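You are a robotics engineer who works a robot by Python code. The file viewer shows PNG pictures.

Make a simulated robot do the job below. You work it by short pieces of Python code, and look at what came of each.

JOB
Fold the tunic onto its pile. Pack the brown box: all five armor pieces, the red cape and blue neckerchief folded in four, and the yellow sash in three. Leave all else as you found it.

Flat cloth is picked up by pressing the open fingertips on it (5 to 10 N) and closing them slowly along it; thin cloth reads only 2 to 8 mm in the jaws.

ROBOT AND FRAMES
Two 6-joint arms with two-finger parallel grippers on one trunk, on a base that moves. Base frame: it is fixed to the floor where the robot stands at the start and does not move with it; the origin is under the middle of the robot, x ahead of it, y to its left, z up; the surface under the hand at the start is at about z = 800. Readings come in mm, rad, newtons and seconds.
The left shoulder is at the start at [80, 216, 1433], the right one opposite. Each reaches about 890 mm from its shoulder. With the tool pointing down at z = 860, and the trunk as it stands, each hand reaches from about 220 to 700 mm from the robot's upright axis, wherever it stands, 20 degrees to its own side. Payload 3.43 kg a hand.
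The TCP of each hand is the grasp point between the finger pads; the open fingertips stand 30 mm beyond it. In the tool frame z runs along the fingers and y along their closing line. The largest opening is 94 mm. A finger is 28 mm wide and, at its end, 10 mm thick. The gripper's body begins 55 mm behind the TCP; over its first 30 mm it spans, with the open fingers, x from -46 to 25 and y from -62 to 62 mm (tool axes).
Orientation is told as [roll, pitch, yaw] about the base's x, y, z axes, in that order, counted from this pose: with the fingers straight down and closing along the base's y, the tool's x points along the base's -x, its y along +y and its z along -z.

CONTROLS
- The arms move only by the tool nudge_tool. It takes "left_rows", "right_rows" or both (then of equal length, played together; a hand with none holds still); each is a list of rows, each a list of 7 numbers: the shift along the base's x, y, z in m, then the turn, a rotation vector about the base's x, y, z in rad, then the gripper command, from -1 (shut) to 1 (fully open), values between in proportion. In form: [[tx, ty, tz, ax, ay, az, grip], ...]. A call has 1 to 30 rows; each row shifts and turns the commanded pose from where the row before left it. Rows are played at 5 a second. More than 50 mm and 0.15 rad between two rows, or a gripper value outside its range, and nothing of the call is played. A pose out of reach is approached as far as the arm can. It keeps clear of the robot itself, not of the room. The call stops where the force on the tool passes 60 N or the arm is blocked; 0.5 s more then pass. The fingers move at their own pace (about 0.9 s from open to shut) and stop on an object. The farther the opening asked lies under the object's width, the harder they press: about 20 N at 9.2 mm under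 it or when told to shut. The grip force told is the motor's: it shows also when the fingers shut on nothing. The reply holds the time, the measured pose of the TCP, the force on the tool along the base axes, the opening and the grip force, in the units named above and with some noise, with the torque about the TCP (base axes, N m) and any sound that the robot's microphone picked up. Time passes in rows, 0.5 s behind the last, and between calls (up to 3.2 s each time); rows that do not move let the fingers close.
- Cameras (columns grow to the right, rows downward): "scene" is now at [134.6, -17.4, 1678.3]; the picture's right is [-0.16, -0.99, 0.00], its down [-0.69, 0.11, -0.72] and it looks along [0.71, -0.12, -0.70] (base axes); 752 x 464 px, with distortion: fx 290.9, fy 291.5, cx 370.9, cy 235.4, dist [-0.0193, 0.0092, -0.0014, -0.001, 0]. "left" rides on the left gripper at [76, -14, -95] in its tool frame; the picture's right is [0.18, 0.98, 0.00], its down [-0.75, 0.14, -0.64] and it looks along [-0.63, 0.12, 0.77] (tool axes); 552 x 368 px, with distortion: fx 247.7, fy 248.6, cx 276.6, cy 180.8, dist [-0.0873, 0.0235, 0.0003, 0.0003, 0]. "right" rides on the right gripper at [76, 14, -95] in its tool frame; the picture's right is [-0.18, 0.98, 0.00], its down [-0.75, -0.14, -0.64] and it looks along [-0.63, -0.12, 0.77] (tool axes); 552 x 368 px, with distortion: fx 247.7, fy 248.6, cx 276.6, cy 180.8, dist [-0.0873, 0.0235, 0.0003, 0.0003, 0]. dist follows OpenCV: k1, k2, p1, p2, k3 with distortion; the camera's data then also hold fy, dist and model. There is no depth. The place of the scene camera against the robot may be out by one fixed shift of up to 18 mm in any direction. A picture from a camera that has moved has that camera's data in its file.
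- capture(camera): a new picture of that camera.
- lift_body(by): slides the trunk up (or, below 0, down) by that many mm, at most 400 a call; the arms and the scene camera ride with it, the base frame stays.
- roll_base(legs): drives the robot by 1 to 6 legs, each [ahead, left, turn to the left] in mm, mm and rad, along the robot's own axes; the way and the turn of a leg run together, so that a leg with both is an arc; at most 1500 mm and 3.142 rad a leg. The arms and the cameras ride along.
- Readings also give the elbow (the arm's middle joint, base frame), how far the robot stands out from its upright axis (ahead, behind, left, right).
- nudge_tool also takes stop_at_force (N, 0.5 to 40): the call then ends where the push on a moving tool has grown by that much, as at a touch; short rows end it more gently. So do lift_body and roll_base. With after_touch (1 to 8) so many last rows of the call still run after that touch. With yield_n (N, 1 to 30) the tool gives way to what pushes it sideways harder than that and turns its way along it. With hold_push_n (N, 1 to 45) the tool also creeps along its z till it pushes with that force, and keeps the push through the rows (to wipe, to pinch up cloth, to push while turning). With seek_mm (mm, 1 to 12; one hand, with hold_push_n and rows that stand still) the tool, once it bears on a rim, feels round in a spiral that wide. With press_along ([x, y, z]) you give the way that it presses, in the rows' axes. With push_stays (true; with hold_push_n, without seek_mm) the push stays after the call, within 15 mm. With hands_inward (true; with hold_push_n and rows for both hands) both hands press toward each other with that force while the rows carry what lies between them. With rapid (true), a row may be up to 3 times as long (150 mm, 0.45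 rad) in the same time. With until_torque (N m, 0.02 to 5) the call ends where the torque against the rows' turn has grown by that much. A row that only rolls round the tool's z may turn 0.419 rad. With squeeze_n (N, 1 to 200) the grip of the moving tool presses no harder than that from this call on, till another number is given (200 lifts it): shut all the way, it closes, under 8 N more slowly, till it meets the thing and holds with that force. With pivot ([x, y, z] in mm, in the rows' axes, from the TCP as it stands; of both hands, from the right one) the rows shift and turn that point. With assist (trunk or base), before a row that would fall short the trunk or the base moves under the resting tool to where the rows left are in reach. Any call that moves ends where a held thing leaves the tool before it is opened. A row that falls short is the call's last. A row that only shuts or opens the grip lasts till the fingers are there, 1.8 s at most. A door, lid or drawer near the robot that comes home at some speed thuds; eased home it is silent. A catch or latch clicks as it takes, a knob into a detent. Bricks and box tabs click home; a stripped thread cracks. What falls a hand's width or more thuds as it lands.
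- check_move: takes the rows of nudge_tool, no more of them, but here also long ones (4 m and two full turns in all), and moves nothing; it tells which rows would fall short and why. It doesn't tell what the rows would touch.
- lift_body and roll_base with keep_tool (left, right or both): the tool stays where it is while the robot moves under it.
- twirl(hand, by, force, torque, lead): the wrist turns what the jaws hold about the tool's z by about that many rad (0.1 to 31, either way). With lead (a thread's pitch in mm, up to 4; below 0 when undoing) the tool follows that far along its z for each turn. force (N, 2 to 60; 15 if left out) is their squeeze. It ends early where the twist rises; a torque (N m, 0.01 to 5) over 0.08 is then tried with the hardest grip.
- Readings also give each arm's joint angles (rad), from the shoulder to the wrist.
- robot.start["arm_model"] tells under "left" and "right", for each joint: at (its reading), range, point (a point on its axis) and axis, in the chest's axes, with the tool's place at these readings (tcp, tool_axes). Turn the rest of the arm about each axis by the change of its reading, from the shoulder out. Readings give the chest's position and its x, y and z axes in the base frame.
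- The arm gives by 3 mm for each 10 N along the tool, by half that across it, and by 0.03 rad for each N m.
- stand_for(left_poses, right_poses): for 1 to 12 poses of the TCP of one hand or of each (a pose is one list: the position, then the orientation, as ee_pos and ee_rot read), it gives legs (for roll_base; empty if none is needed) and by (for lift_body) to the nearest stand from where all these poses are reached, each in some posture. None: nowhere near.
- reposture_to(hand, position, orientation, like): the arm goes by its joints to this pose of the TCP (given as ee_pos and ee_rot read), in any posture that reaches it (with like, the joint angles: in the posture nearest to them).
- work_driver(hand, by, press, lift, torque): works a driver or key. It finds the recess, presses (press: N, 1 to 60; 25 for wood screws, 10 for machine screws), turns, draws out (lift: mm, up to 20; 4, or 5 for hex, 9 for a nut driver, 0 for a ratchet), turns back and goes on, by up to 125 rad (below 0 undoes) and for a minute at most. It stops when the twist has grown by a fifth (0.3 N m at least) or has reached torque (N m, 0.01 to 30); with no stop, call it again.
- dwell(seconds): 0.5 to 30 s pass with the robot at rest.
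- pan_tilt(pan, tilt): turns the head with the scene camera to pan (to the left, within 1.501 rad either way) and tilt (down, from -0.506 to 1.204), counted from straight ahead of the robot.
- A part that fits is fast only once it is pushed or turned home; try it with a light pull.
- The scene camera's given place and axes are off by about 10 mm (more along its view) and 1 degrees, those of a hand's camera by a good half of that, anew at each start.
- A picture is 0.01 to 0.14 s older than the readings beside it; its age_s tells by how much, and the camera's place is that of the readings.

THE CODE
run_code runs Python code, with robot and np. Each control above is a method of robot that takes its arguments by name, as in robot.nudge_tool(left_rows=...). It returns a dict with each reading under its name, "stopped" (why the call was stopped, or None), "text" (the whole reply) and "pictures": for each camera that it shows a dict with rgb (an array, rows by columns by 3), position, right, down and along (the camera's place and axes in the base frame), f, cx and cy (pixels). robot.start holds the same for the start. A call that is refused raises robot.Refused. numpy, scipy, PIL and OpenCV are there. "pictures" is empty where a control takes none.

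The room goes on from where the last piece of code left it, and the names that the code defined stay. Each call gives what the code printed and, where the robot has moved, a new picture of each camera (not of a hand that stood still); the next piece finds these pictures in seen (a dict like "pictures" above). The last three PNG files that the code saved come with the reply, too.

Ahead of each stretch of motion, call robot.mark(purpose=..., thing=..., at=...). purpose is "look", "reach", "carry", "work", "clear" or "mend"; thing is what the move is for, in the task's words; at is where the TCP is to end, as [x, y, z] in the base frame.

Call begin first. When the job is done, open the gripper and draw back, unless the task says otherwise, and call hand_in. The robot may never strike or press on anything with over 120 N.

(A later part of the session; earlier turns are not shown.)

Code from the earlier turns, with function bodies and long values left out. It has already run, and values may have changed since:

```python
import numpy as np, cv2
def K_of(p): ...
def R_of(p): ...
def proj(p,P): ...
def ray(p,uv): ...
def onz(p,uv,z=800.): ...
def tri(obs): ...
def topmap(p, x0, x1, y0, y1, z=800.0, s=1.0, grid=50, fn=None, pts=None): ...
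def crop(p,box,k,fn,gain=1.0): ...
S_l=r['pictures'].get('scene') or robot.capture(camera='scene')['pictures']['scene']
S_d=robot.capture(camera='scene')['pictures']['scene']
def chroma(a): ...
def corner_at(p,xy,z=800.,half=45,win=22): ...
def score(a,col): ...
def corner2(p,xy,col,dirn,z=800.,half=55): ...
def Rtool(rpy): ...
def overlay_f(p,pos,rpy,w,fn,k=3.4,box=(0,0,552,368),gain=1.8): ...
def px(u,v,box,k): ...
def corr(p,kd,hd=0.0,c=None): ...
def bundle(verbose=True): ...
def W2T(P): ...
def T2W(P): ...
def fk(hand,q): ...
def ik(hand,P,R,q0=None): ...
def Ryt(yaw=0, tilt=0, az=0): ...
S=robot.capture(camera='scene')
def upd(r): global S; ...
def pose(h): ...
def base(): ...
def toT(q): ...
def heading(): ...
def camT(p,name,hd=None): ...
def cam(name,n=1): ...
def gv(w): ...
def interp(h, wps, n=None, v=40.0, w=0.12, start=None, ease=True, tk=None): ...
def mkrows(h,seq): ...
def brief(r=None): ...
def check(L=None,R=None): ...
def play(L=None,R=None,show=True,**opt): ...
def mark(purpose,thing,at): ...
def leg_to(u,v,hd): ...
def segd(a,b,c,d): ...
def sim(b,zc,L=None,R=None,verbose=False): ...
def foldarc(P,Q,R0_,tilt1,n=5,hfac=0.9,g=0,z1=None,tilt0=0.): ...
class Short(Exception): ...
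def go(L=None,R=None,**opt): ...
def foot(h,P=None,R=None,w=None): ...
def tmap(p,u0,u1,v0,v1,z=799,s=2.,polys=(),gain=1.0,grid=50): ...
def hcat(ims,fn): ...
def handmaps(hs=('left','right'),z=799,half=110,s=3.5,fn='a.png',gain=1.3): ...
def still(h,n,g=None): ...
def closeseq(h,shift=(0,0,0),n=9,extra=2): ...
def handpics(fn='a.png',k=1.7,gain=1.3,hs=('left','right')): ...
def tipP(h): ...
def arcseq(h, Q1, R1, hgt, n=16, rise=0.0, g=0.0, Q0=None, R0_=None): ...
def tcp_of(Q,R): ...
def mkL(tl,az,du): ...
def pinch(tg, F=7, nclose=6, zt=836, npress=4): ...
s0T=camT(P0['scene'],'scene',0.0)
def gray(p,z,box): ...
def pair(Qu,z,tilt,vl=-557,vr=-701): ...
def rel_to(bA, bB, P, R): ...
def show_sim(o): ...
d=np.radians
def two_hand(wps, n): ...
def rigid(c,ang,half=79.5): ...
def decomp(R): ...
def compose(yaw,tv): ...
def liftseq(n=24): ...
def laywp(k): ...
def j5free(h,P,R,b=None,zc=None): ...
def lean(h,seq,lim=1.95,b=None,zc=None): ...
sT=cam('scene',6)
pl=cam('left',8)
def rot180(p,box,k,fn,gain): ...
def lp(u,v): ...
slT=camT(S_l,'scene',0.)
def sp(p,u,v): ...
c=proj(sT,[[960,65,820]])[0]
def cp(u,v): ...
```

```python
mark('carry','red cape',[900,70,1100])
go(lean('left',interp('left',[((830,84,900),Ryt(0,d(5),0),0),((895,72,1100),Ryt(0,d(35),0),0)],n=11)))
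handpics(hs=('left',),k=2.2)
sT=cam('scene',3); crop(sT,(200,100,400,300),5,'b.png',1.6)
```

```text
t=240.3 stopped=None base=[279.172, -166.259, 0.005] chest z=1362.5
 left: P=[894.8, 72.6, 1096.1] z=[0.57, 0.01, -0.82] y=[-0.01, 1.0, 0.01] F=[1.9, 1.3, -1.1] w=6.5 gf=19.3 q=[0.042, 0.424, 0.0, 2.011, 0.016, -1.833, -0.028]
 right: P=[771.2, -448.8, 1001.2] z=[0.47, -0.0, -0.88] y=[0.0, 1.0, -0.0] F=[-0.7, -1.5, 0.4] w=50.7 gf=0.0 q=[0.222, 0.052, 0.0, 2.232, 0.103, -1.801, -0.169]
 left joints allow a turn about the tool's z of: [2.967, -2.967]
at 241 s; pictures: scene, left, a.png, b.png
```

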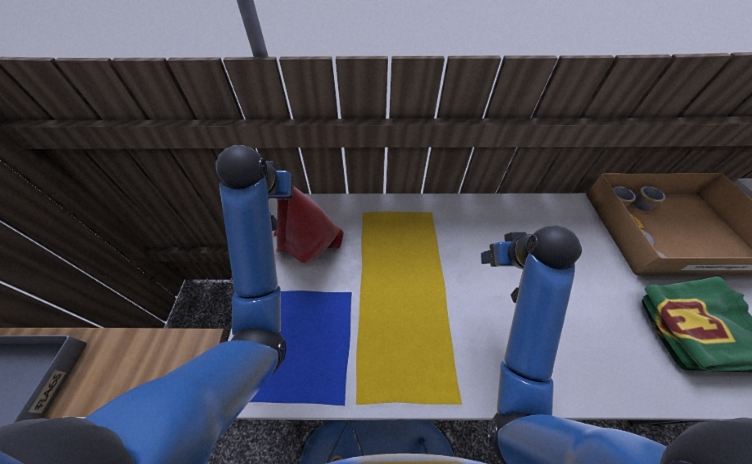

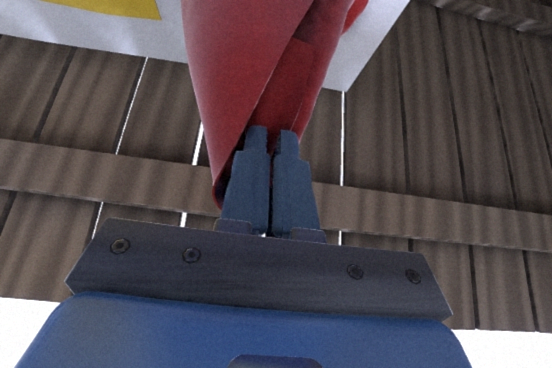

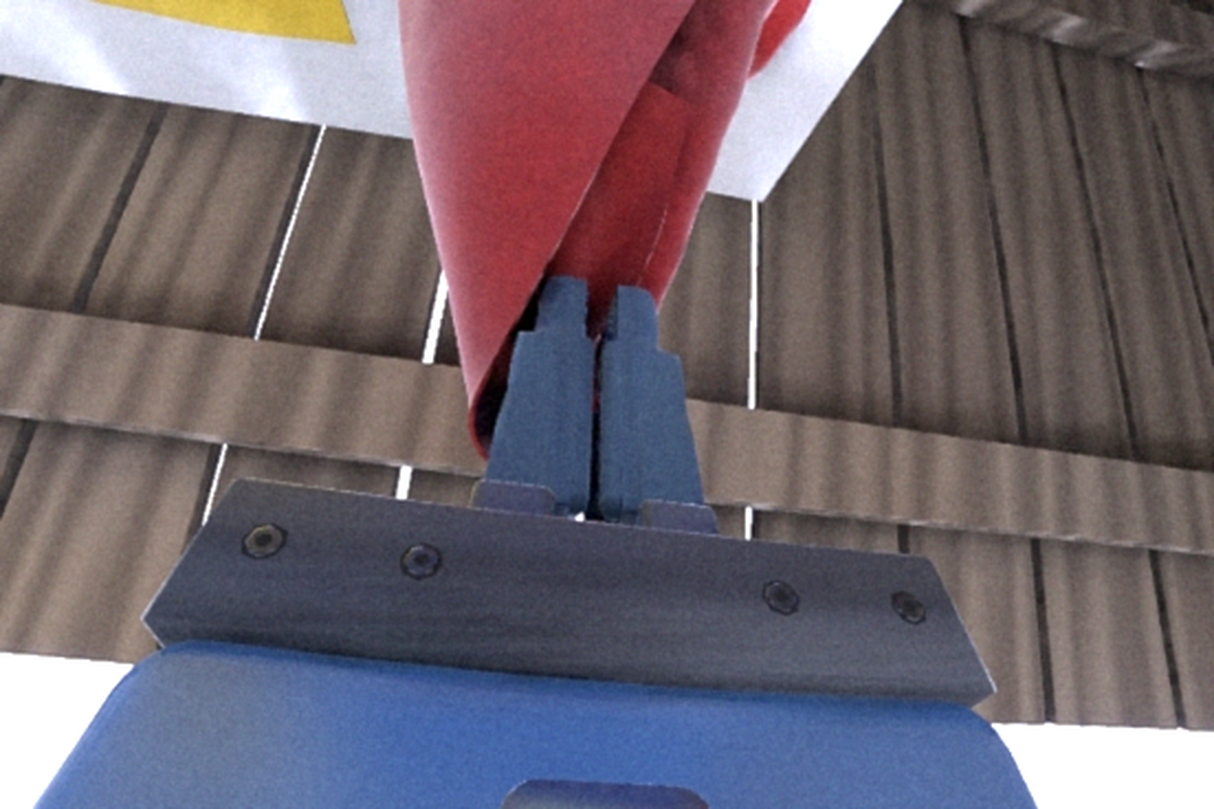

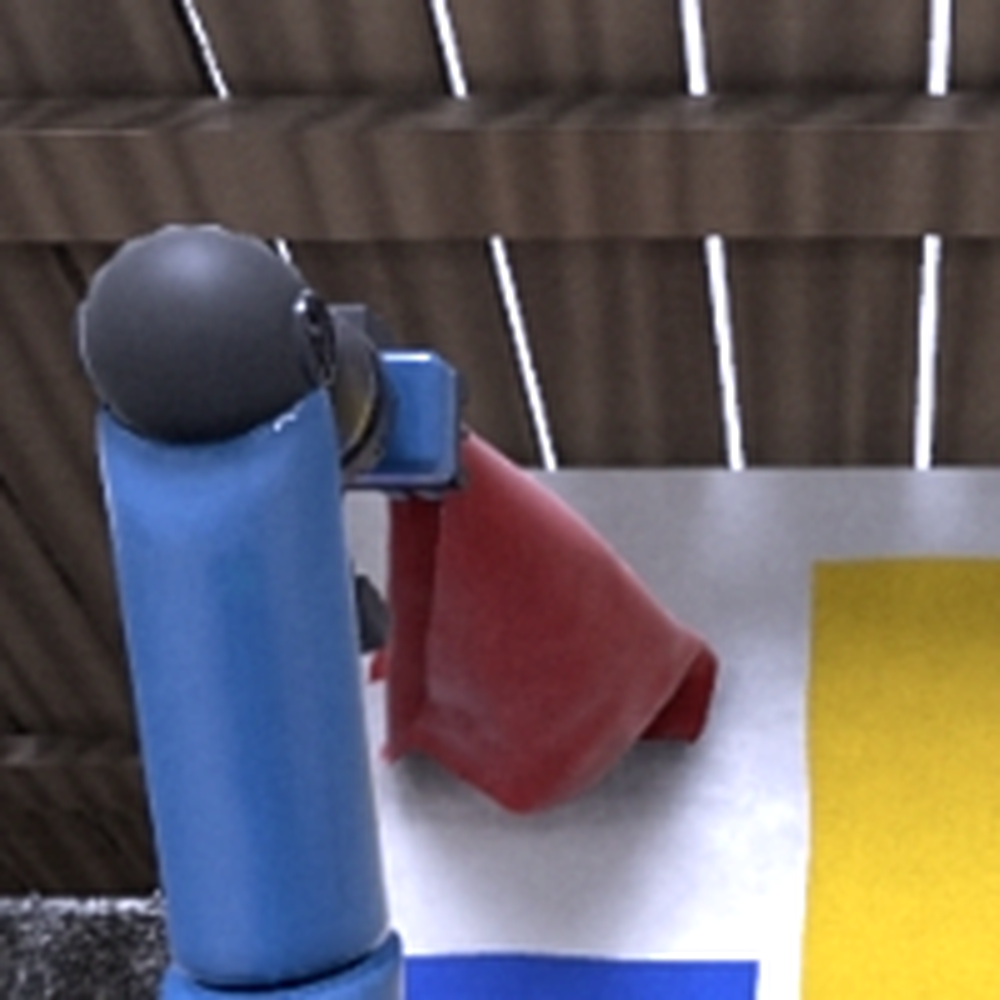

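```python
print(brief())
import inspect
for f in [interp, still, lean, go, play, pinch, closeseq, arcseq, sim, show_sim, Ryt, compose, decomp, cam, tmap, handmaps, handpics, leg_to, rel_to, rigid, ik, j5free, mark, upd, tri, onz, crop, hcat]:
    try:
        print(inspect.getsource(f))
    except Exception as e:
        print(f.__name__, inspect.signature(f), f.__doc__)
```

```text
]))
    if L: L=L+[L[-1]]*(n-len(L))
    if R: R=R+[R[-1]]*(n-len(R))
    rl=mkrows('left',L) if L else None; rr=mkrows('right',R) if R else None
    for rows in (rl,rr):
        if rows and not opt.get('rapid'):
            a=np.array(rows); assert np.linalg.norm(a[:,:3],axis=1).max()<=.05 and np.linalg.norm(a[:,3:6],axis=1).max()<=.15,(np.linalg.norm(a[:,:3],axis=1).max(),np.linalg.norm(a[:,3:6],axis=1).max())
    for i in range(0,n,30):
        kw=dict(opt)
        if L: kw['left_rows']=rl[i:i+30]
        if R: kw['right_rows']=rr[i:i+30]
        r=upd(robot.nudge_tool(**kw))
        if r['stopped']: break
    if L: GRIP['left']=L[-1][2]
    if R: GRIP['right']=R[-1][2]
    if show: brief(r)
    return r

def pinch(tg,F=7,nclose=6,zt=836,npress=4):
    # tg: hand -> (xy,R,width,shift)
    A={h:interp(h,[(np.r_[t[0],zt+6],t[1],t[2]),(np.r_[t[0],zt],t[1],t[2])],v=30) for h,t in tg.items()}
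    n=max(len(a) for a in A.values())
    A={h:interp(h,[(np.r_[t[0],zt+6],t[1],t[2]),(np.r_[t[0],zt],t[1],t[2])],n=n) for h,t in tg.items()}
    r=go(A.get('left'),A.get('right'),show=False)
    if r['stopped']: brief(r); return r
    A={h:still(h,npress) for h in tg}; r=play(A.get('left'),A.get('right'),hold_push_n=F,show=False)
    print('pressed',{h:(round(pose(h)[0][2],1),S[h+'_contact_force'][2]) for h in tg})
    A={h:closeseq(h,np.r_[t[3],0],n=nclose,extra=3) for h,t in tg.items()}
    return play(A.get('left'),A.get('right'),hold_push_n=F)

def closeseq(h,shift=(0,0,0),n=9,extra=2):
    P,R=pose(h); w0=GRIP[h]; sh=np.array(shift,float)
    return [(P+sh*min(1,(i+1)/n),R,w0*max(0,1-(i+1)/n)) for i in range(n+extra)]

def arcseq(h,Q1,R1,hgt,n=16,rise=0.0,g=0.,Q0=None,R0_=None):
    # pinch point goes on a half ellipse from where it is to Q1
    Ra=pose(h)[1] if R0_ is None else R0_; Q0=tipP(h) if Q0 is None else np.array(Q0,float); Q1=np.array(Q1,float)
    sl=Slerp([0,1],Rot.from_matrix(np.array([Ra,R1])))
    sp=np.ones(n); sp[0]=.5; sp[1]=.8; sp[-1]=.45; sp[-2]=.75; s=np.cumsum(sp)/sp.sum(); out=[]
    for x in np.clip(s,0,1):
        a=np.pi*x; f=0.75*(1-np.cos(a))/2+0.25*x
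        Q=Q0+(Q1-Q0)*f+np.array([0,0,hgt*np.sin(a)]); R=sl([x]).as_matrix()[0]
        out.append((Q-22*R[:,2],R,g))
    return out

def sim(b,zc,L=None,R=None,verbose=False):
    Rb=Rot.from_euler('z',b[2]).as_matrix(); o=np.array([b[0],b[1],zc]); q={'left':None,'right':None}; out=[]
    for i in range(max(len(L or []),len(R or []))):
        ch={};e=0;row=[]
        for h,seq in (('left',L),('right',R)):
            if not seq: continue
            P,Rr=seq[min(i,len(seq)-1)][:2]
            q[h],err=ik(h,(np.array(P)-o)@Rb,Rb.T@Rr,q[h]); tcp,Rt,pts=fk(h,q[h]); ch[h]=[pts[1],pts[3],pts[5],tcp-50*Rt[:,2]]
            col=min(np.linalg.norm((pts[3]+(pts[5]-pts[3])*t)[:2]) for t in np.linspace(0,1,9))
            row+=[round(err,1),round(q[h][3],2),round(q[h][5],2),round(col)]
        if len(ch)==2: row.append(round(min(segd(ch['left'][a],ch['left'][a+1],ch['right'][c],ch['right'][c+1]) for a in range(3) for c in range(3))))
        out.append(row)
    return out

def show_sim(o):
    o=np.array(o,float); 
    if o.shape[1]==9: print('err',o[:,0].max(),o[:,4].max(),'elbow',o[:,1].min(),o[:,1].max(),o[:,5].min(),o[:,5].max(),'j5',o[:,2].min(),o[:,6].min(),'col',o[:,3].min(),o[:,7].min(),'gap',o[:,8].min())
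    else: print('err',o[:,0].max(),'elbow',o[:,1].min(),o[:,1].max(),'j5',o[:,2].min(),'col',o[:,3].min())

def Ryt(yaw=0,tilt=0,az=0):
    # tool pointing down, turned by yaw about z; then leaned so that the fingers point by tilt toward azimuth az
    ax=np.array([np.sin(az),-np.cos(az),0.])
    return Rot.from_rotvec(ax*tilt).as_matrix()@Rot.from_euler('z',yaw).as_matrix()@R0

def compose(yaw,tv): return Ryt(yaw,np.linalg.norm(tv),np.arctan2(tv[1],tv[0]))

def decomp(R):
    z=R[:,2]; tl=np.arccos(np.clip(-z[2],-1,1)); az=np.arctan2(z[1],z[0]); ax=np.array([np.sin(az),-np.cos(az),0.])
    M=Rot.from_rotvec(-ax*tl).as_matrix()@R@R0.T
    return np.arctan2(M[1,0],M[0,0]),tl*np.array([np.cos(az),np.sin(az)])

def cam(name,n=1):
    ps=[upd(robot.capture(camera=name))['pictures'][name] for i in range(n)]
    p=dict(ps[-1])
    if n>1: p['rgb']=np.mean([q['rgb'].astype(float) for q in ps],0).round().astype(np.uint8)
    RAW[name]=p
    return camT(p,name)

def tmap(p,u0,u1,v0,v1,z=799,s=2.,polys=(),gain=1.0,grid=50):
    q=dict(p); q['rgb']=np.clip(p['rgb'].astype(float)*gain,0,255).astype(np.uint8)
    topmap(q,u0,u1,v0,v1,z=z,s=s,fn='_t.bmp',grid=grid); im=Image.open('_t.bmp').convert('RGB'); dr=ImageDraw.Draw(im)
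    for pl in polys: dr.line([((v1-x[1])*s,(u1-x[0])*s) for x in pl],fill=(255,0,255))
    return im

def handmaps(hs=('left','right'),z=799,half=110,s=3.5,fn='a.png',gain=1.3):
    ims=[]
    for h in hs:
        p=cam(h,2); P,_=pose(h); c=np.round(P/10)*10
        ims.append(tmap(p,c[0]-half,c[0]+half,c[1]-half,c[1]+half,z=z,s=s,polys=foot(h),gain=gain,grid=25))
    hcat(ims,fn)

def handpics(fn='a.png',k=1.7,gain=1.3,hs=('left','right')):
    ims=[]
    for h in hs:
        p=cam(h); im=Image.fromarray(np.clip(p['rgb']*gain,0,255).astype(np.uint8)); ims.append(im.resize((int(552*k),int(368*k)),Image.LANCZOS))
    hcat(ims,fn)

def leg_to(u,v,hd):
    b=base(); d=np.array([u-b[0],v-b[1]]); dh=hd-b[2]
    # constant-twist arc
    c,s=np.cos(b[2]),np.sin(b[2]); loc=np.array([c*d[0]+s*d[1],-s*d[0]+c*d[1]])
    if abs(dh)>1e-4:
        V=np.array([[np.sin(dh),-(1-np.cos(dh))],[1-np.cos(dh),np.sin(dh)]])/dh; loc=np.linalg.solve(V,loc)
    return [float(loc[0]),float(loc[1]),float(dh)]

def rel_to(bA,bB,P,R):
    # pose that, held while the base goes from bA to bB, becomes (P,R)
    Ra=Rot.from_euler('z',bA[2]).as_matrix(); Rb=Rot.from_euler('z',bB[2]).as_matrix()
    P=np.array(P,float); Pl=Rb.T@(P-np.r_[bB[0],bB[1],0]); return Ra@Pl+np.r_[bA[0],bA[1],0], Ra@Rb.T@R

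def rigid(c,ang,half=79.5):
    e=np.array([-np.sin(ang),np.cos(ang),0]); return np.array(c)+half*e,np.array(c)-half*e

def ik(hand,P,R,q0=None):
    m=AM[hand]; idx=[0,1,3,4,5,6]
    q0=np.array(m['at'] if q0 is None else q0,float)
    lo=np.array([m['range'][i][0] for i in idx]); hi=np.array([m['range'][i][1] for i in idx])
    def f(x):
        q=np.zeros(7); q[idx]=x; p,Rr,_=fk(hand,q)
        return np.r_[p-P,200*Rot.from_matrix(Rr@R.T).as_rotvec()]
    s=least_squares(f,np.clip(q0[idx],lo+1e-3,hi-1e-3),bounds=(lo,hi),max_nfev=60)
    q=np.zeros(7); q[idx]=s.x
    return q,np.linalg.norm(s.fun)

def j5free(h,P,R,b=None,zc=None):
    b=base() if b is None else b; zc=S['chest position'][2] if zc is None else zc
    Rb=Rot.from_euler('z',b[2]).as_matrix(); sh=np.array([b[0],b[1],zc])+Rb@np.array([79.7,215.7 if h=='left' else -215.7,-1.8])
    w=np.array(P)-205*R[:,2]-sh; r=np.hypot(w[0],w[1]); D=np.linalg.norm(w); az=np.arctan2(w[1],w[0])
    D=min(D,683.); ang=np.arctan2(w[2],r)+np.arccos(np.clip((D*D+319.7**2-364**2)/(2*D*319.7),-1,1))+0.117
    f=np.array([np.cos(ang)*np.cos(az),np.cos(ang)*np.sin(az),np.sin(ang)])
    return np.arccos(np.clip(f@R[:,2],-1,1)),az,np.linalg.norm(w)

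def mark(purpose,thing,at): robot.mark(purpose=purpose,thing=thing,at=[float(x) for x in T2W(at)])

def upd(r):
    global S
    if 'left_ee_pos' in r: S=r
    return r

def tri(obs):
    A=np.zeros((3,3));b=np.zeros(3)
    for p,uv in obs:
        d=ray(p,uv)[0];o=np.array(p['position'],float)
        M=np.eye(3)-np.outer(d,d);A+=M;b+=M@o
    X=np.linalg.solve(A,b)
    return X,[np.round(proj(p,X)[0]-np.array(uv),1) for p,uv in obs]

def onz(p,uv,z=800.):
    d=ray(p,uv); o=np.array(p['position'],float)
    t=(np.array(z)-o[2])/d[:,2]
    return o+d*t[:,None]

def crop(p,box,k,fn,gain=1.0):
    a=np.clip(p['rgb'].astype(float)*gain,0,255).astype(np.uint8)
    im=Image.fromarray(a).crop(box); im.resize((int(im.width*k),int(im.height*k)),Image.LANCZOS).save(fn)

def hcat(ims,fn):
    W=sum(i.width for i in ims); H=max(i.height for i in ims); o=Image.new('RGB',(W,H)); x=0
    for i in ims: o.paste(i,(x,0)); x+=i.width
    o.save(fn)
at 241 s; pictures: none, as the robot has not moved
```

```python
p=cam('scene',3)
crop(p,(0,0,752,464),2,'b.png',1.2)
handpics()
brief()
```

```text
t=240.3 stopped=None base=[279.172, -166.259, 0.005] chest z=1362.5
 left: P=[894.8, 72.6, 1096.1] z=[0.57, 0.01, -0.82] y=[-0.01, 1.0, 0.01] F=[1.9, 1.3, -1.1] w=6.5 gf=19.3 q=[0.042, 0.424, 0.0, 2.011, 0.016, -1.833, -0.028]
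 right: P=[771.2, -448.8, 1001.2] z=[0.47, -0.0, -0.88] y=[0.0, 1.0, -0.0] F=[-0.7, -1.5, 0.4] w=50.7 gf=0.0 q=[0.222, 0.052, 0.0, 2.232, 0.103, -1.801, -0.169]
 left joints allow a turn about the tool's z of: [2.967, -2.967]
at 246 s; pictures: b.png, a.png
```

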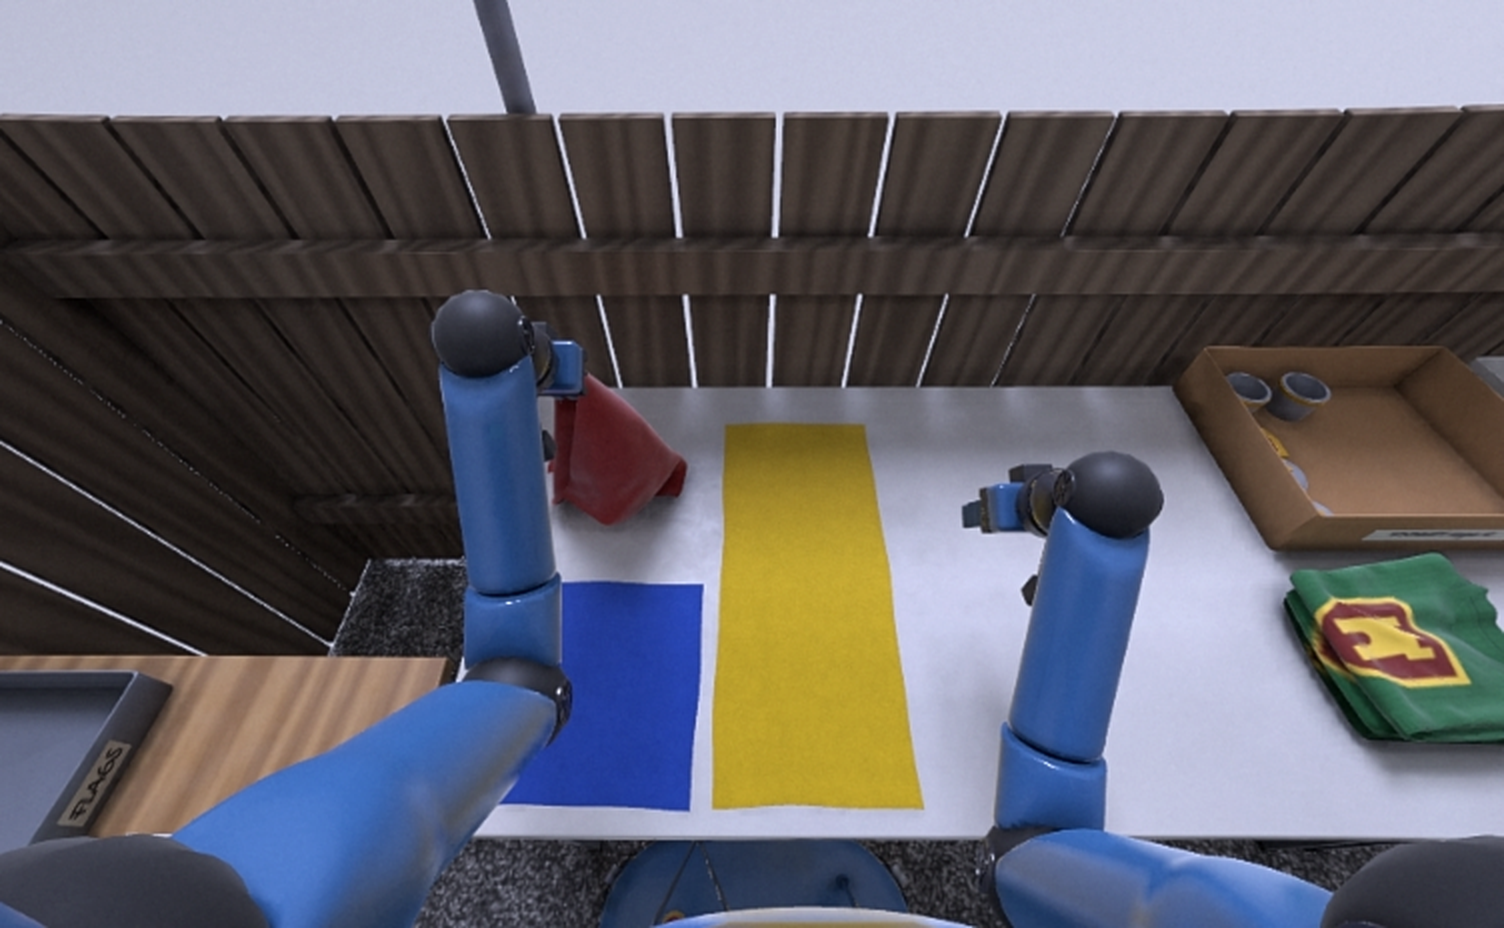

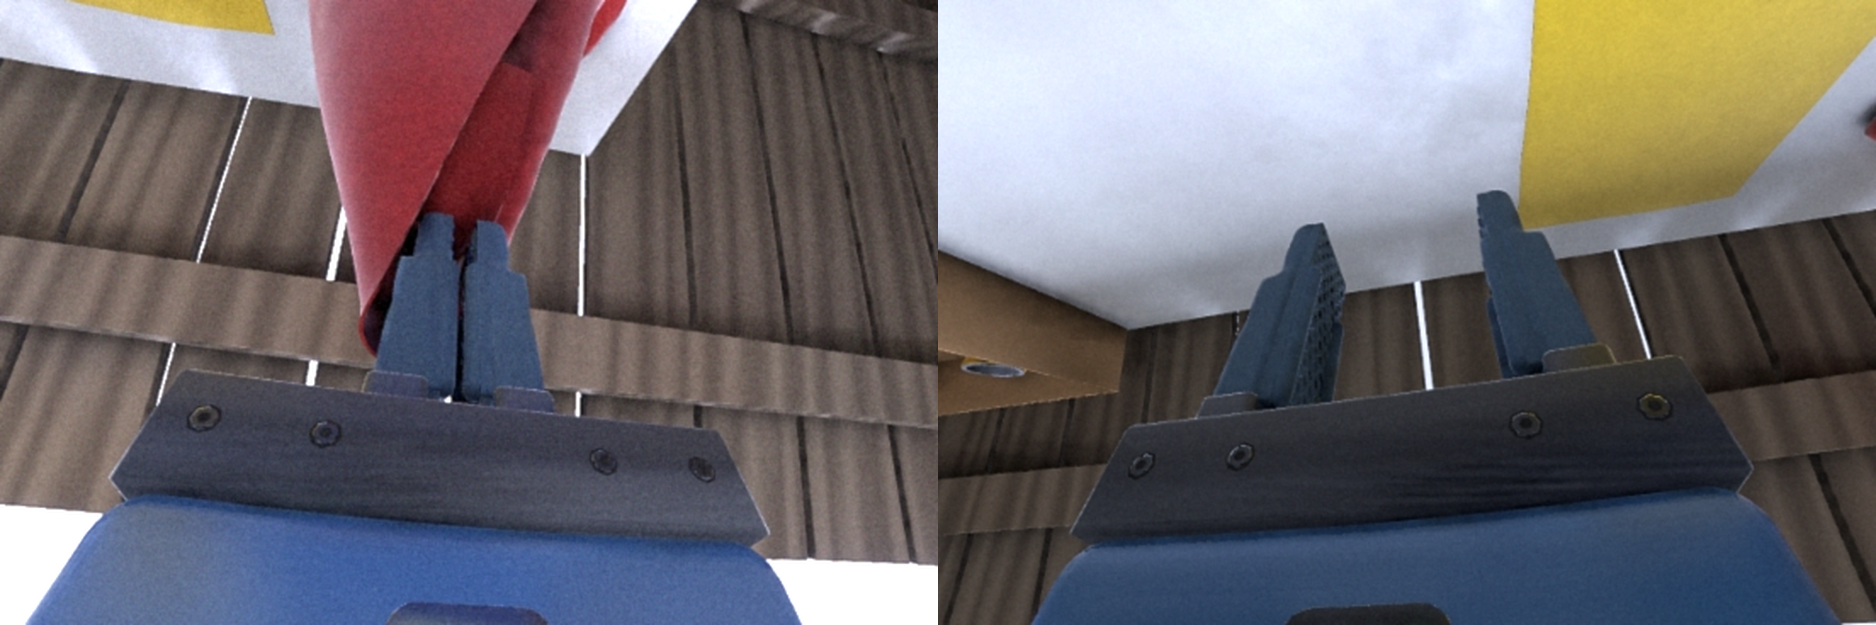

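```python
mark('carry','red cape',(895,73,1236))
r=upd(robot.lift_body(by=140)); brief(r)
p=cam('scene',3)
crop(p,(150,60,550,360),3.2,'b.png',1.4)
handpics()
```

```text
t=248.4 stopped=None base=[279.172, -166.259, 0.005] chest z=1502.6
 left: P=[894.1, 72.8, 1236.0] z=[0.57, 0.01, -0.82] y=[-0.01, 1.0, 0.01] F=[0.3, 0.9, -0.4] w=6.5 gf=19.9 q=[0.042, 0.422, 0.0, 2.012, 0.017, -1.833, -0.028]
 right: P=[771.1, -448.7, 1140.9] z=[0.47, -0.0, -0.88] y=[0.0, 1.0, -0.0] F=[-0.3, 0.1, -0.9] w=50.7 gf=0.1 q=[0.222, 0.051, 0.0, 2.231, 0.103, -1.799, -0.169]
at 250 s; pictures: scene, right, left, b.png, a.png
```

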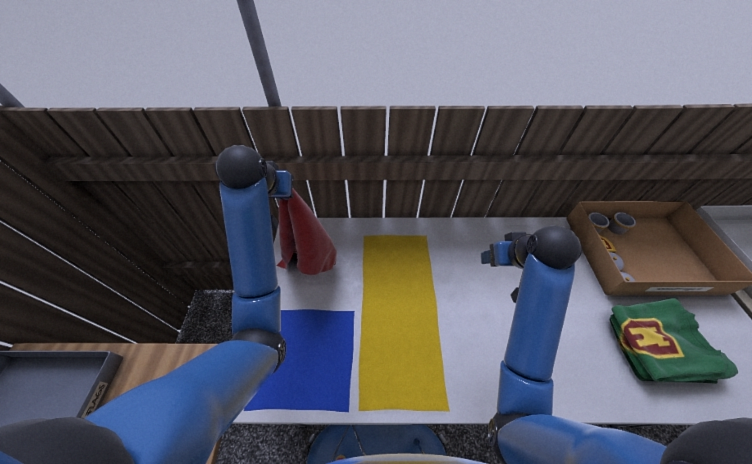

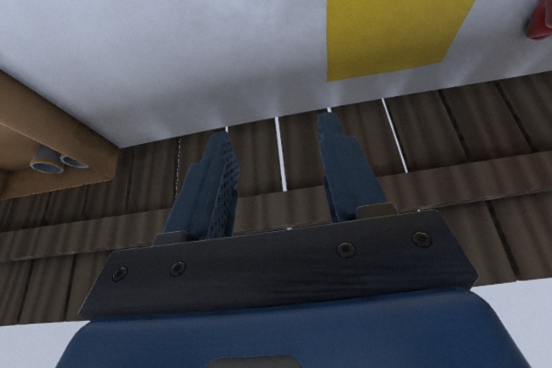

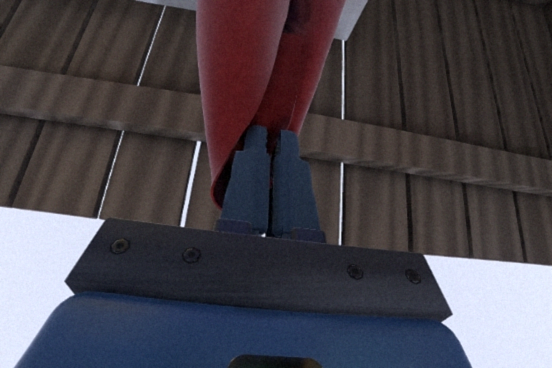

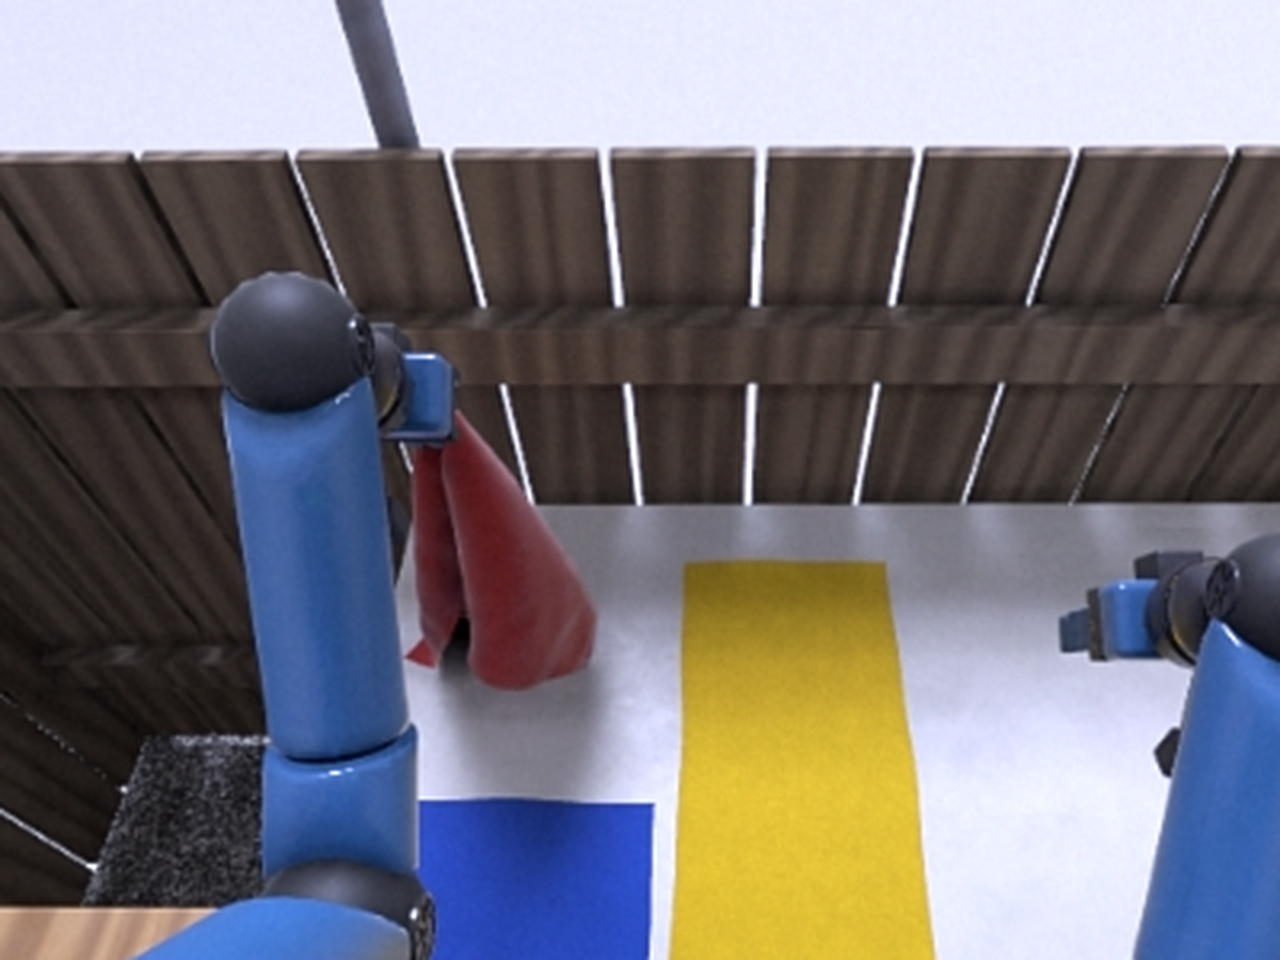

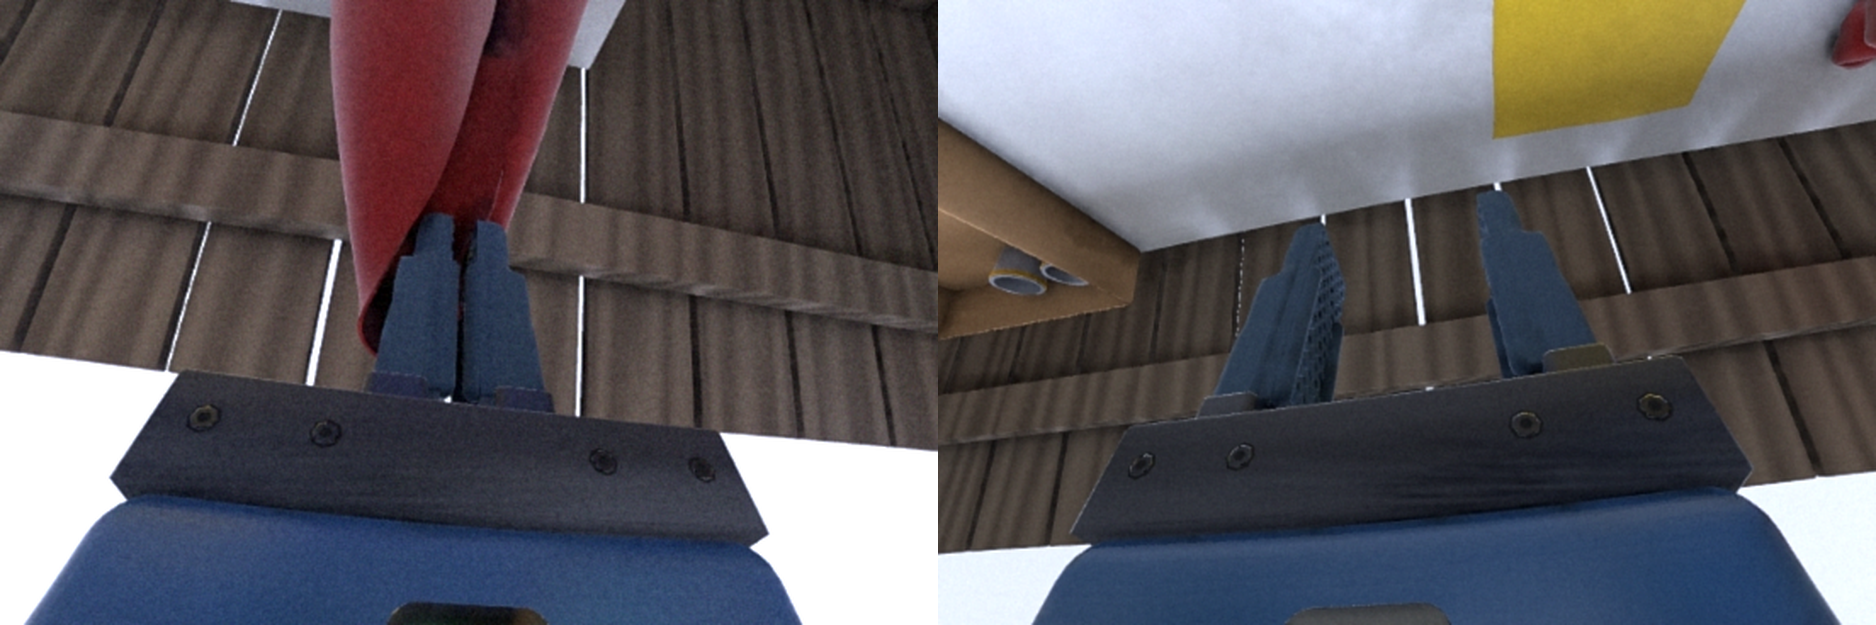

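```python
R1=Ryt(0,1.15,0)
L=interp('left',[((880,55,1340),Ryt(0,0.9,0),0),((880,30,1440),R1,0)],v=30)
show_sim(sim(base(),S['chest position'][2],L,None))
mark('carry','red cape',L[-1][0])
r=go(L,None)
p=cam('scene',3)
crop(p,(150,30,550,330),3.2,'b.png',1.4)
```

```text
err 0.0 elbow 2.04 2.34 j5 -1.83 col 346.0
t=252.2 stopped=None base=[279.178, -166.359, 0.005] chest z=1502.6
 left: P=[880.4, 29.4, 1440.6] z=[0.91, -0.01, -0.41] y=[0.01, 1.0, -0.0] F=[2.1, 2.0, -1.5] w=6.5 gf=20.5 q=[-0.068, 0.585, 0.0, 2.351, -0.056, -1.782, 0.014]
 right: P=[771.3, -448.8, 1141.5] z=[0.47, -0.0, -0.88] y=[0.0, 1.0, -0.0] F=[0.6, 0.6, -1.1] w=50.7 gf=0.1 q=[0.222, 0.052, 0.0, 2.232, 0.103, -1.803, -0.169]
 left joints allow a turn about the tool's z of: [2.967, -2.967]
at 253 s; pictures: scene, left, b.png
```

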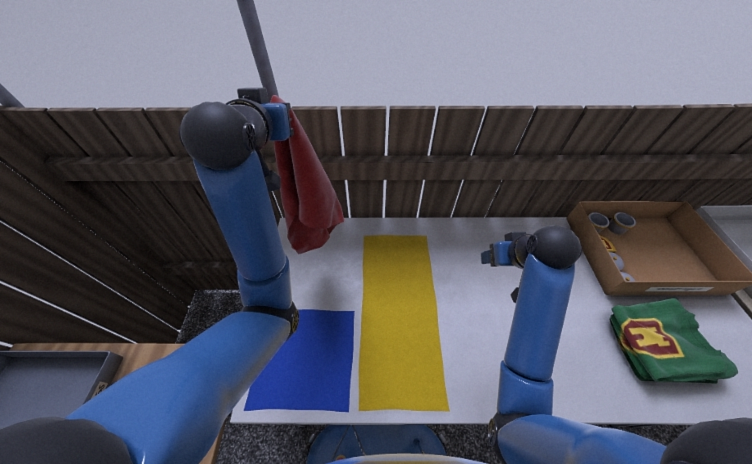

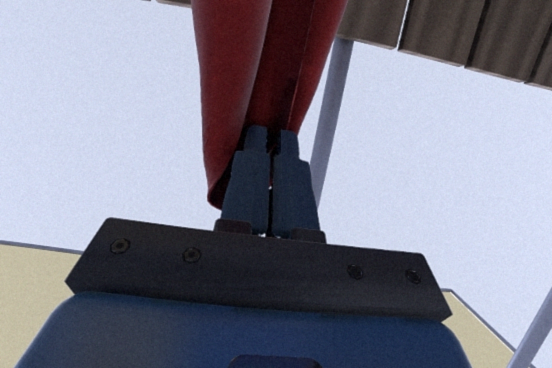

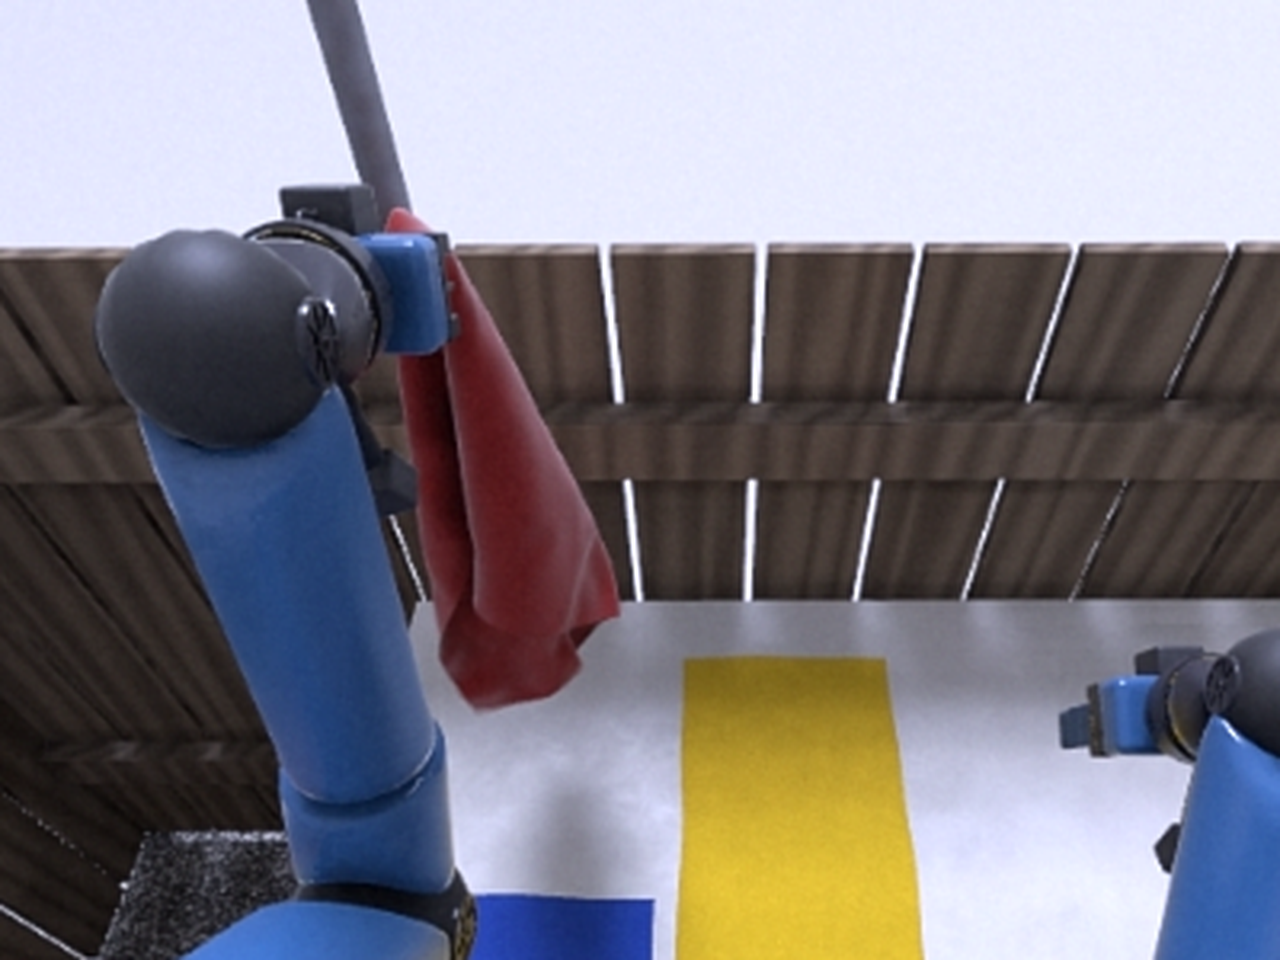

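```python
p=cam('scene',6)
crop(p,(260,80,360,265),6,'b.png',2.0)
def onu(p,uv,u):
    dd=ray(p,uv); o=np.array(p['position'],float); t=(u-o[0])/dd[:,0]; return o+dd*t[:,None]
for uv in [(299,252),(343,222),(331,238),(288,236),(275,96)]:
    print(uv,[np.round(onu(p,[uv],u)[0]) for u in (850,900,950)])
handpics(hs=('left',),k=2.5,gain=2.0)
```

```text
(299, 252) [array([ 850.,   59., 1043.]), array([900.,  82., 968.]), array([950., 105., 892.])]
(343, 222) [array([ 850.,  -75., 1174.]), array([ 900.,  -67., 1114.]), array([ 950.,  -58., 1053.])]
(331, 238) [array([ 850.,  -38., 1109.]), array([ 900.,  -26., 1041.]), array([950., -13., 973.])]
(288, 236) [array([ 850.,   72., 1118.]), array([ 900.,   97., 1051.]), array([950., 122., 984.])]
(275, 96) [array([ 850.,    6., 1486.]), array([ 900.,   23., 1460.]), array([ 950.,   41., 1433.])]
at 256 s; pictures: b.png, a.png
```

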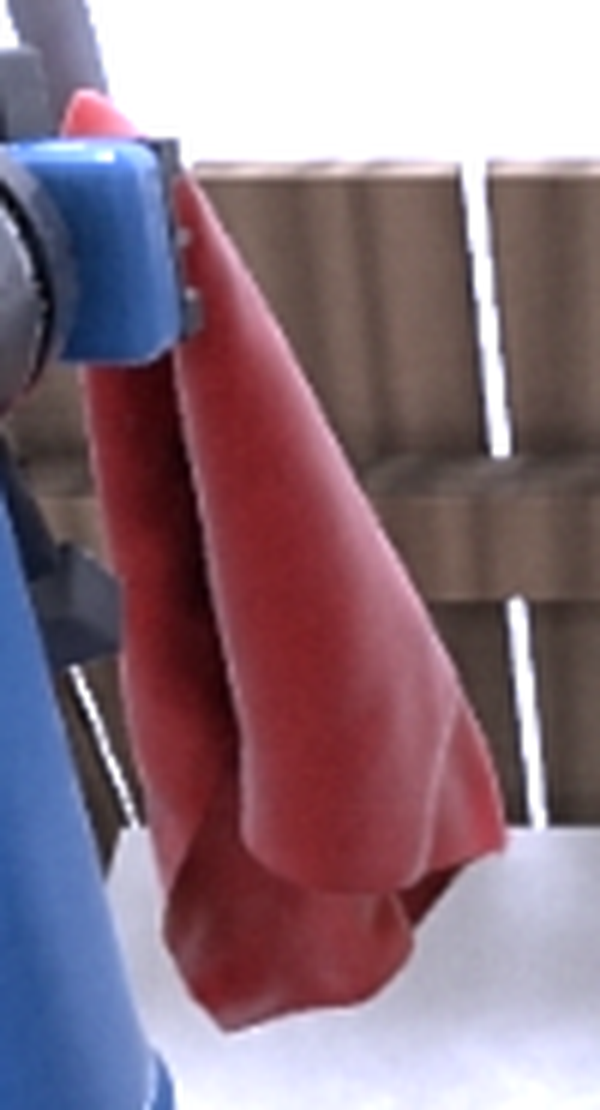

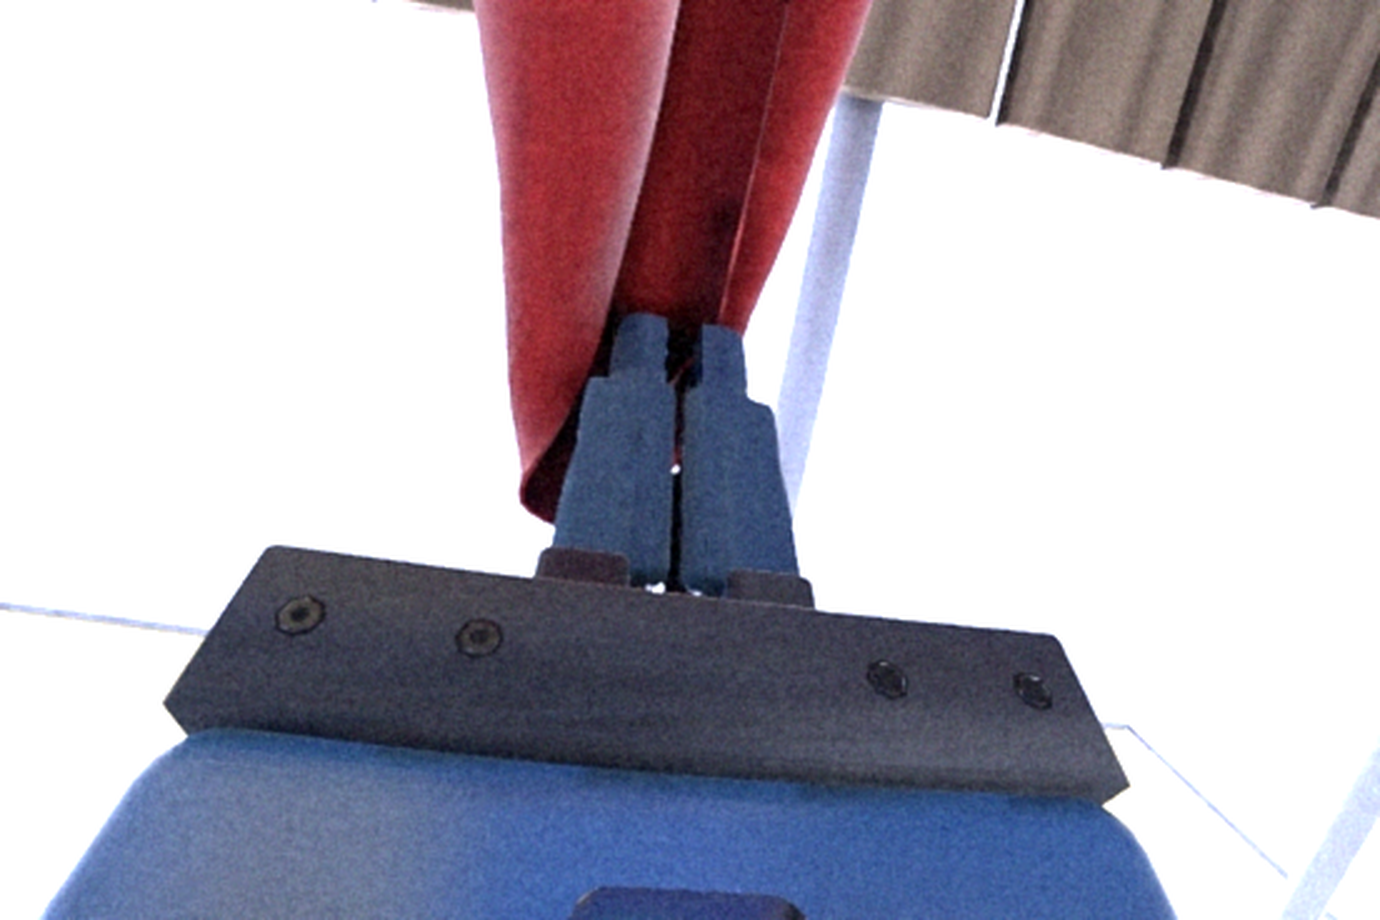

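```python
mark('carry','red cape',(880,-600,1440))
r=upd(robot.roll_base(legs=[leg_to(265,-640,0.0)])); brief(r)
b=base(); zc=S['chest position'][2]
L=interp('left',[((860,-590,1440),Ryt(d(-35),1.15,d(-35)),0)],n=14)
R=interp('right',[((760,-850,1120),Ryt(d(20),1.0,d(70)),70)],n=14)
show_sim(sim(b,zc,L,R)); print(check(L,R))
```

```text
t=258.6 stopped=None base=[267.506, -630.794, 0.001] chest z=1502.6
 left: P=[865.9, -438.9, 1441.0] z=[0.91, -0.0, -0.41] y=[0.0, 1.0, 0.0] F=[3.4, 1.6, 0.0] w=6.5 gf=19.6 q=[-0.068, 0.585, 0.0, 2.349, -0.058, -1.782, 0.014]
 right: P=[758.2, -917.0, 1140.6] z=[0.47, 0.0, -0.88] y=[-0.0, 1.0, 0.0] F=[-0.9, -0.3, -0.8] w=50.7 gf=0.1 q=[0.223, 0.051, 0.0, 2.232, 0.105, -1.801, -0.169]
err 0.0 0.0 elbow 2.23 2.35 1.83 2.22 j5 -1.79 -1.85 col 361.0 267.0 gap 428.0
every row is in reach
at 259 s; pictures: scene, right, left
```

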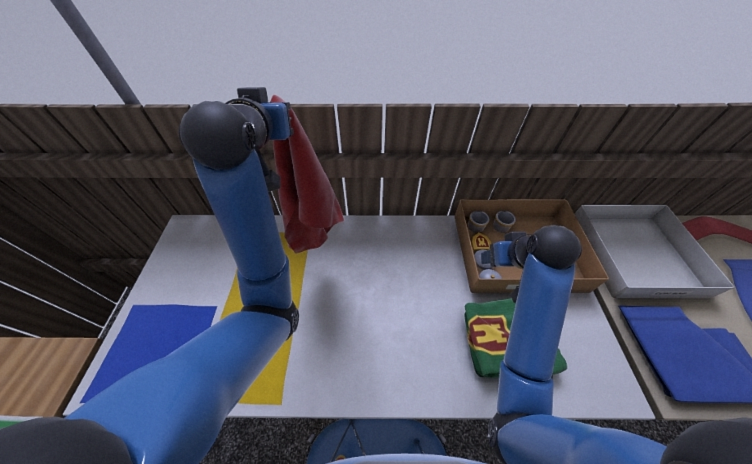

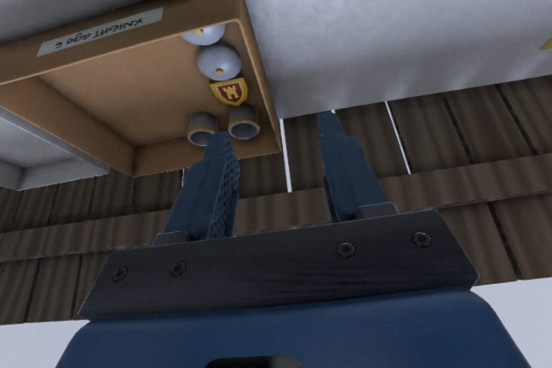

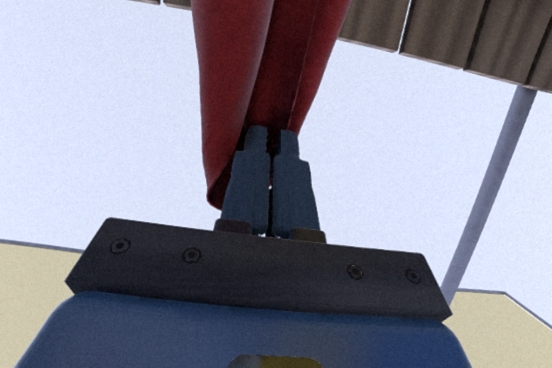

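```python
CAMP={'left':np.array([76,-14,-95.]),'right':np.array([76,14,-95.])}
CAMA={'left':np.array([[0.18,0.98,0],[-0.75,0.14,-0.64],[-0.63,0.12,0.77]]),'right':np.array([[-0.18,0.98,0],[-0.75,-0.14,-0.64],[-0.63,-0.12,0.77]])}
def hproj(h,P,R,X):
    o=np.array(P)+R@CAMP[h]; A=CAMA[h]@R.T; c=(np.atleast_2d(X)-o)@A.T
    return np.c_[276.6+247.7*c[:,0]/c[:,2],180.8+248.6*c[:,1]/c[:,2],c[:,2]].round()
X=np.array([[870,-600,1440],[870,-600,1200],[870,-600,1080],[870,-600,960],[950,-600,1080],[790,-600,1080]])
for P,R in [((800,-850,1100),Ryt(d(0),1.3,d(90))),((800,-850,1080),Ryt(d(30),1.2,d(80))),((790,-840,1060),Ryt(d(45),1.1,d(70))),((780,-830,1060),Ryt(d(60),1.0,d(60))),((790,-830,1050),Ryt(d(70),1.05,d(70)))]:
    print(P,hproj('right',P,R,X).tolist())
    show_sim(sim(base(),zc,L,interp('right',[(P,R,70)],n=14)))
```

```text
(800, -850, 1100) [[697.0, 74.0, 235.0], [414.0, 94.0, 312.0], [318.0, 100.0, 351.0], [242.0, 105.0, 389.0], [322.0, 148.0, 401.0], [314.0, 37.0, 300.0]]
err 0.0 0.0 elbow 2.23 2.35 1.2 2.21 j5 -1.79 -1.98 col 361.0 271.0 gap 428.0
(800, -850, 1080) [[526.0, 254.0, 356.0], [393.0, 157.0, 353.0], [325.0, 107.0, 352.0], [257.0, 58.0, 350.0], [297.0, 145.0, 407.0], [363.0, 55.0, 296.0]]
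err 0.0 0.0 elbow 2.23 2.35 1.36 2.21 j5 -1.79 -1.84 col 361.0 267.0 gap 428.0
(790, -840, 1060) [[443.0, 333.0, 397.0], [373.0, 208.0, 369.0], [334.0, 138.0, 356.0], [291.0, 63.0, 342.0], [294.0, 159.0, 409.0], [388.0, 110.0, 302.0]]
err 0.0 0.0 elbow 2.23 2.35 1.54 2.22 j5 -1.79 -1.79 col 361.0 262.0 gap 428.0
(780, -830, 1060) [[349.0, 385.0, 403.0], [330.0, 245.0, 376.0], [320.0, 167.0, 362.0], [309.0, 83.0, 348.0], [276.0, 171.0, 410.0], [377.0, 161.0, 314.0]]
err 0.0 0.0 elbow 2.23 2.35 1.74 2.22 j5 -1.79 -1.78 col 361.0 247.0 gap 426.0
(790, -830, 1050) [[327.0, 375.0, 425.0], [308.0, 244.0, 386.0], [297.0, 169.0, 366.0], [285.0, 85.0, 347.0], [251.0, 173.0, 402.0], [352.0, 163.0, 330.0]]
err 0.0 0.0 elbow 2.23 2.35 1.55 2.22 j5 -1.79 -1.78 col 361.0 253.0 gap 428.0
at 259 s; pictures: none, as the robot has not moved
```

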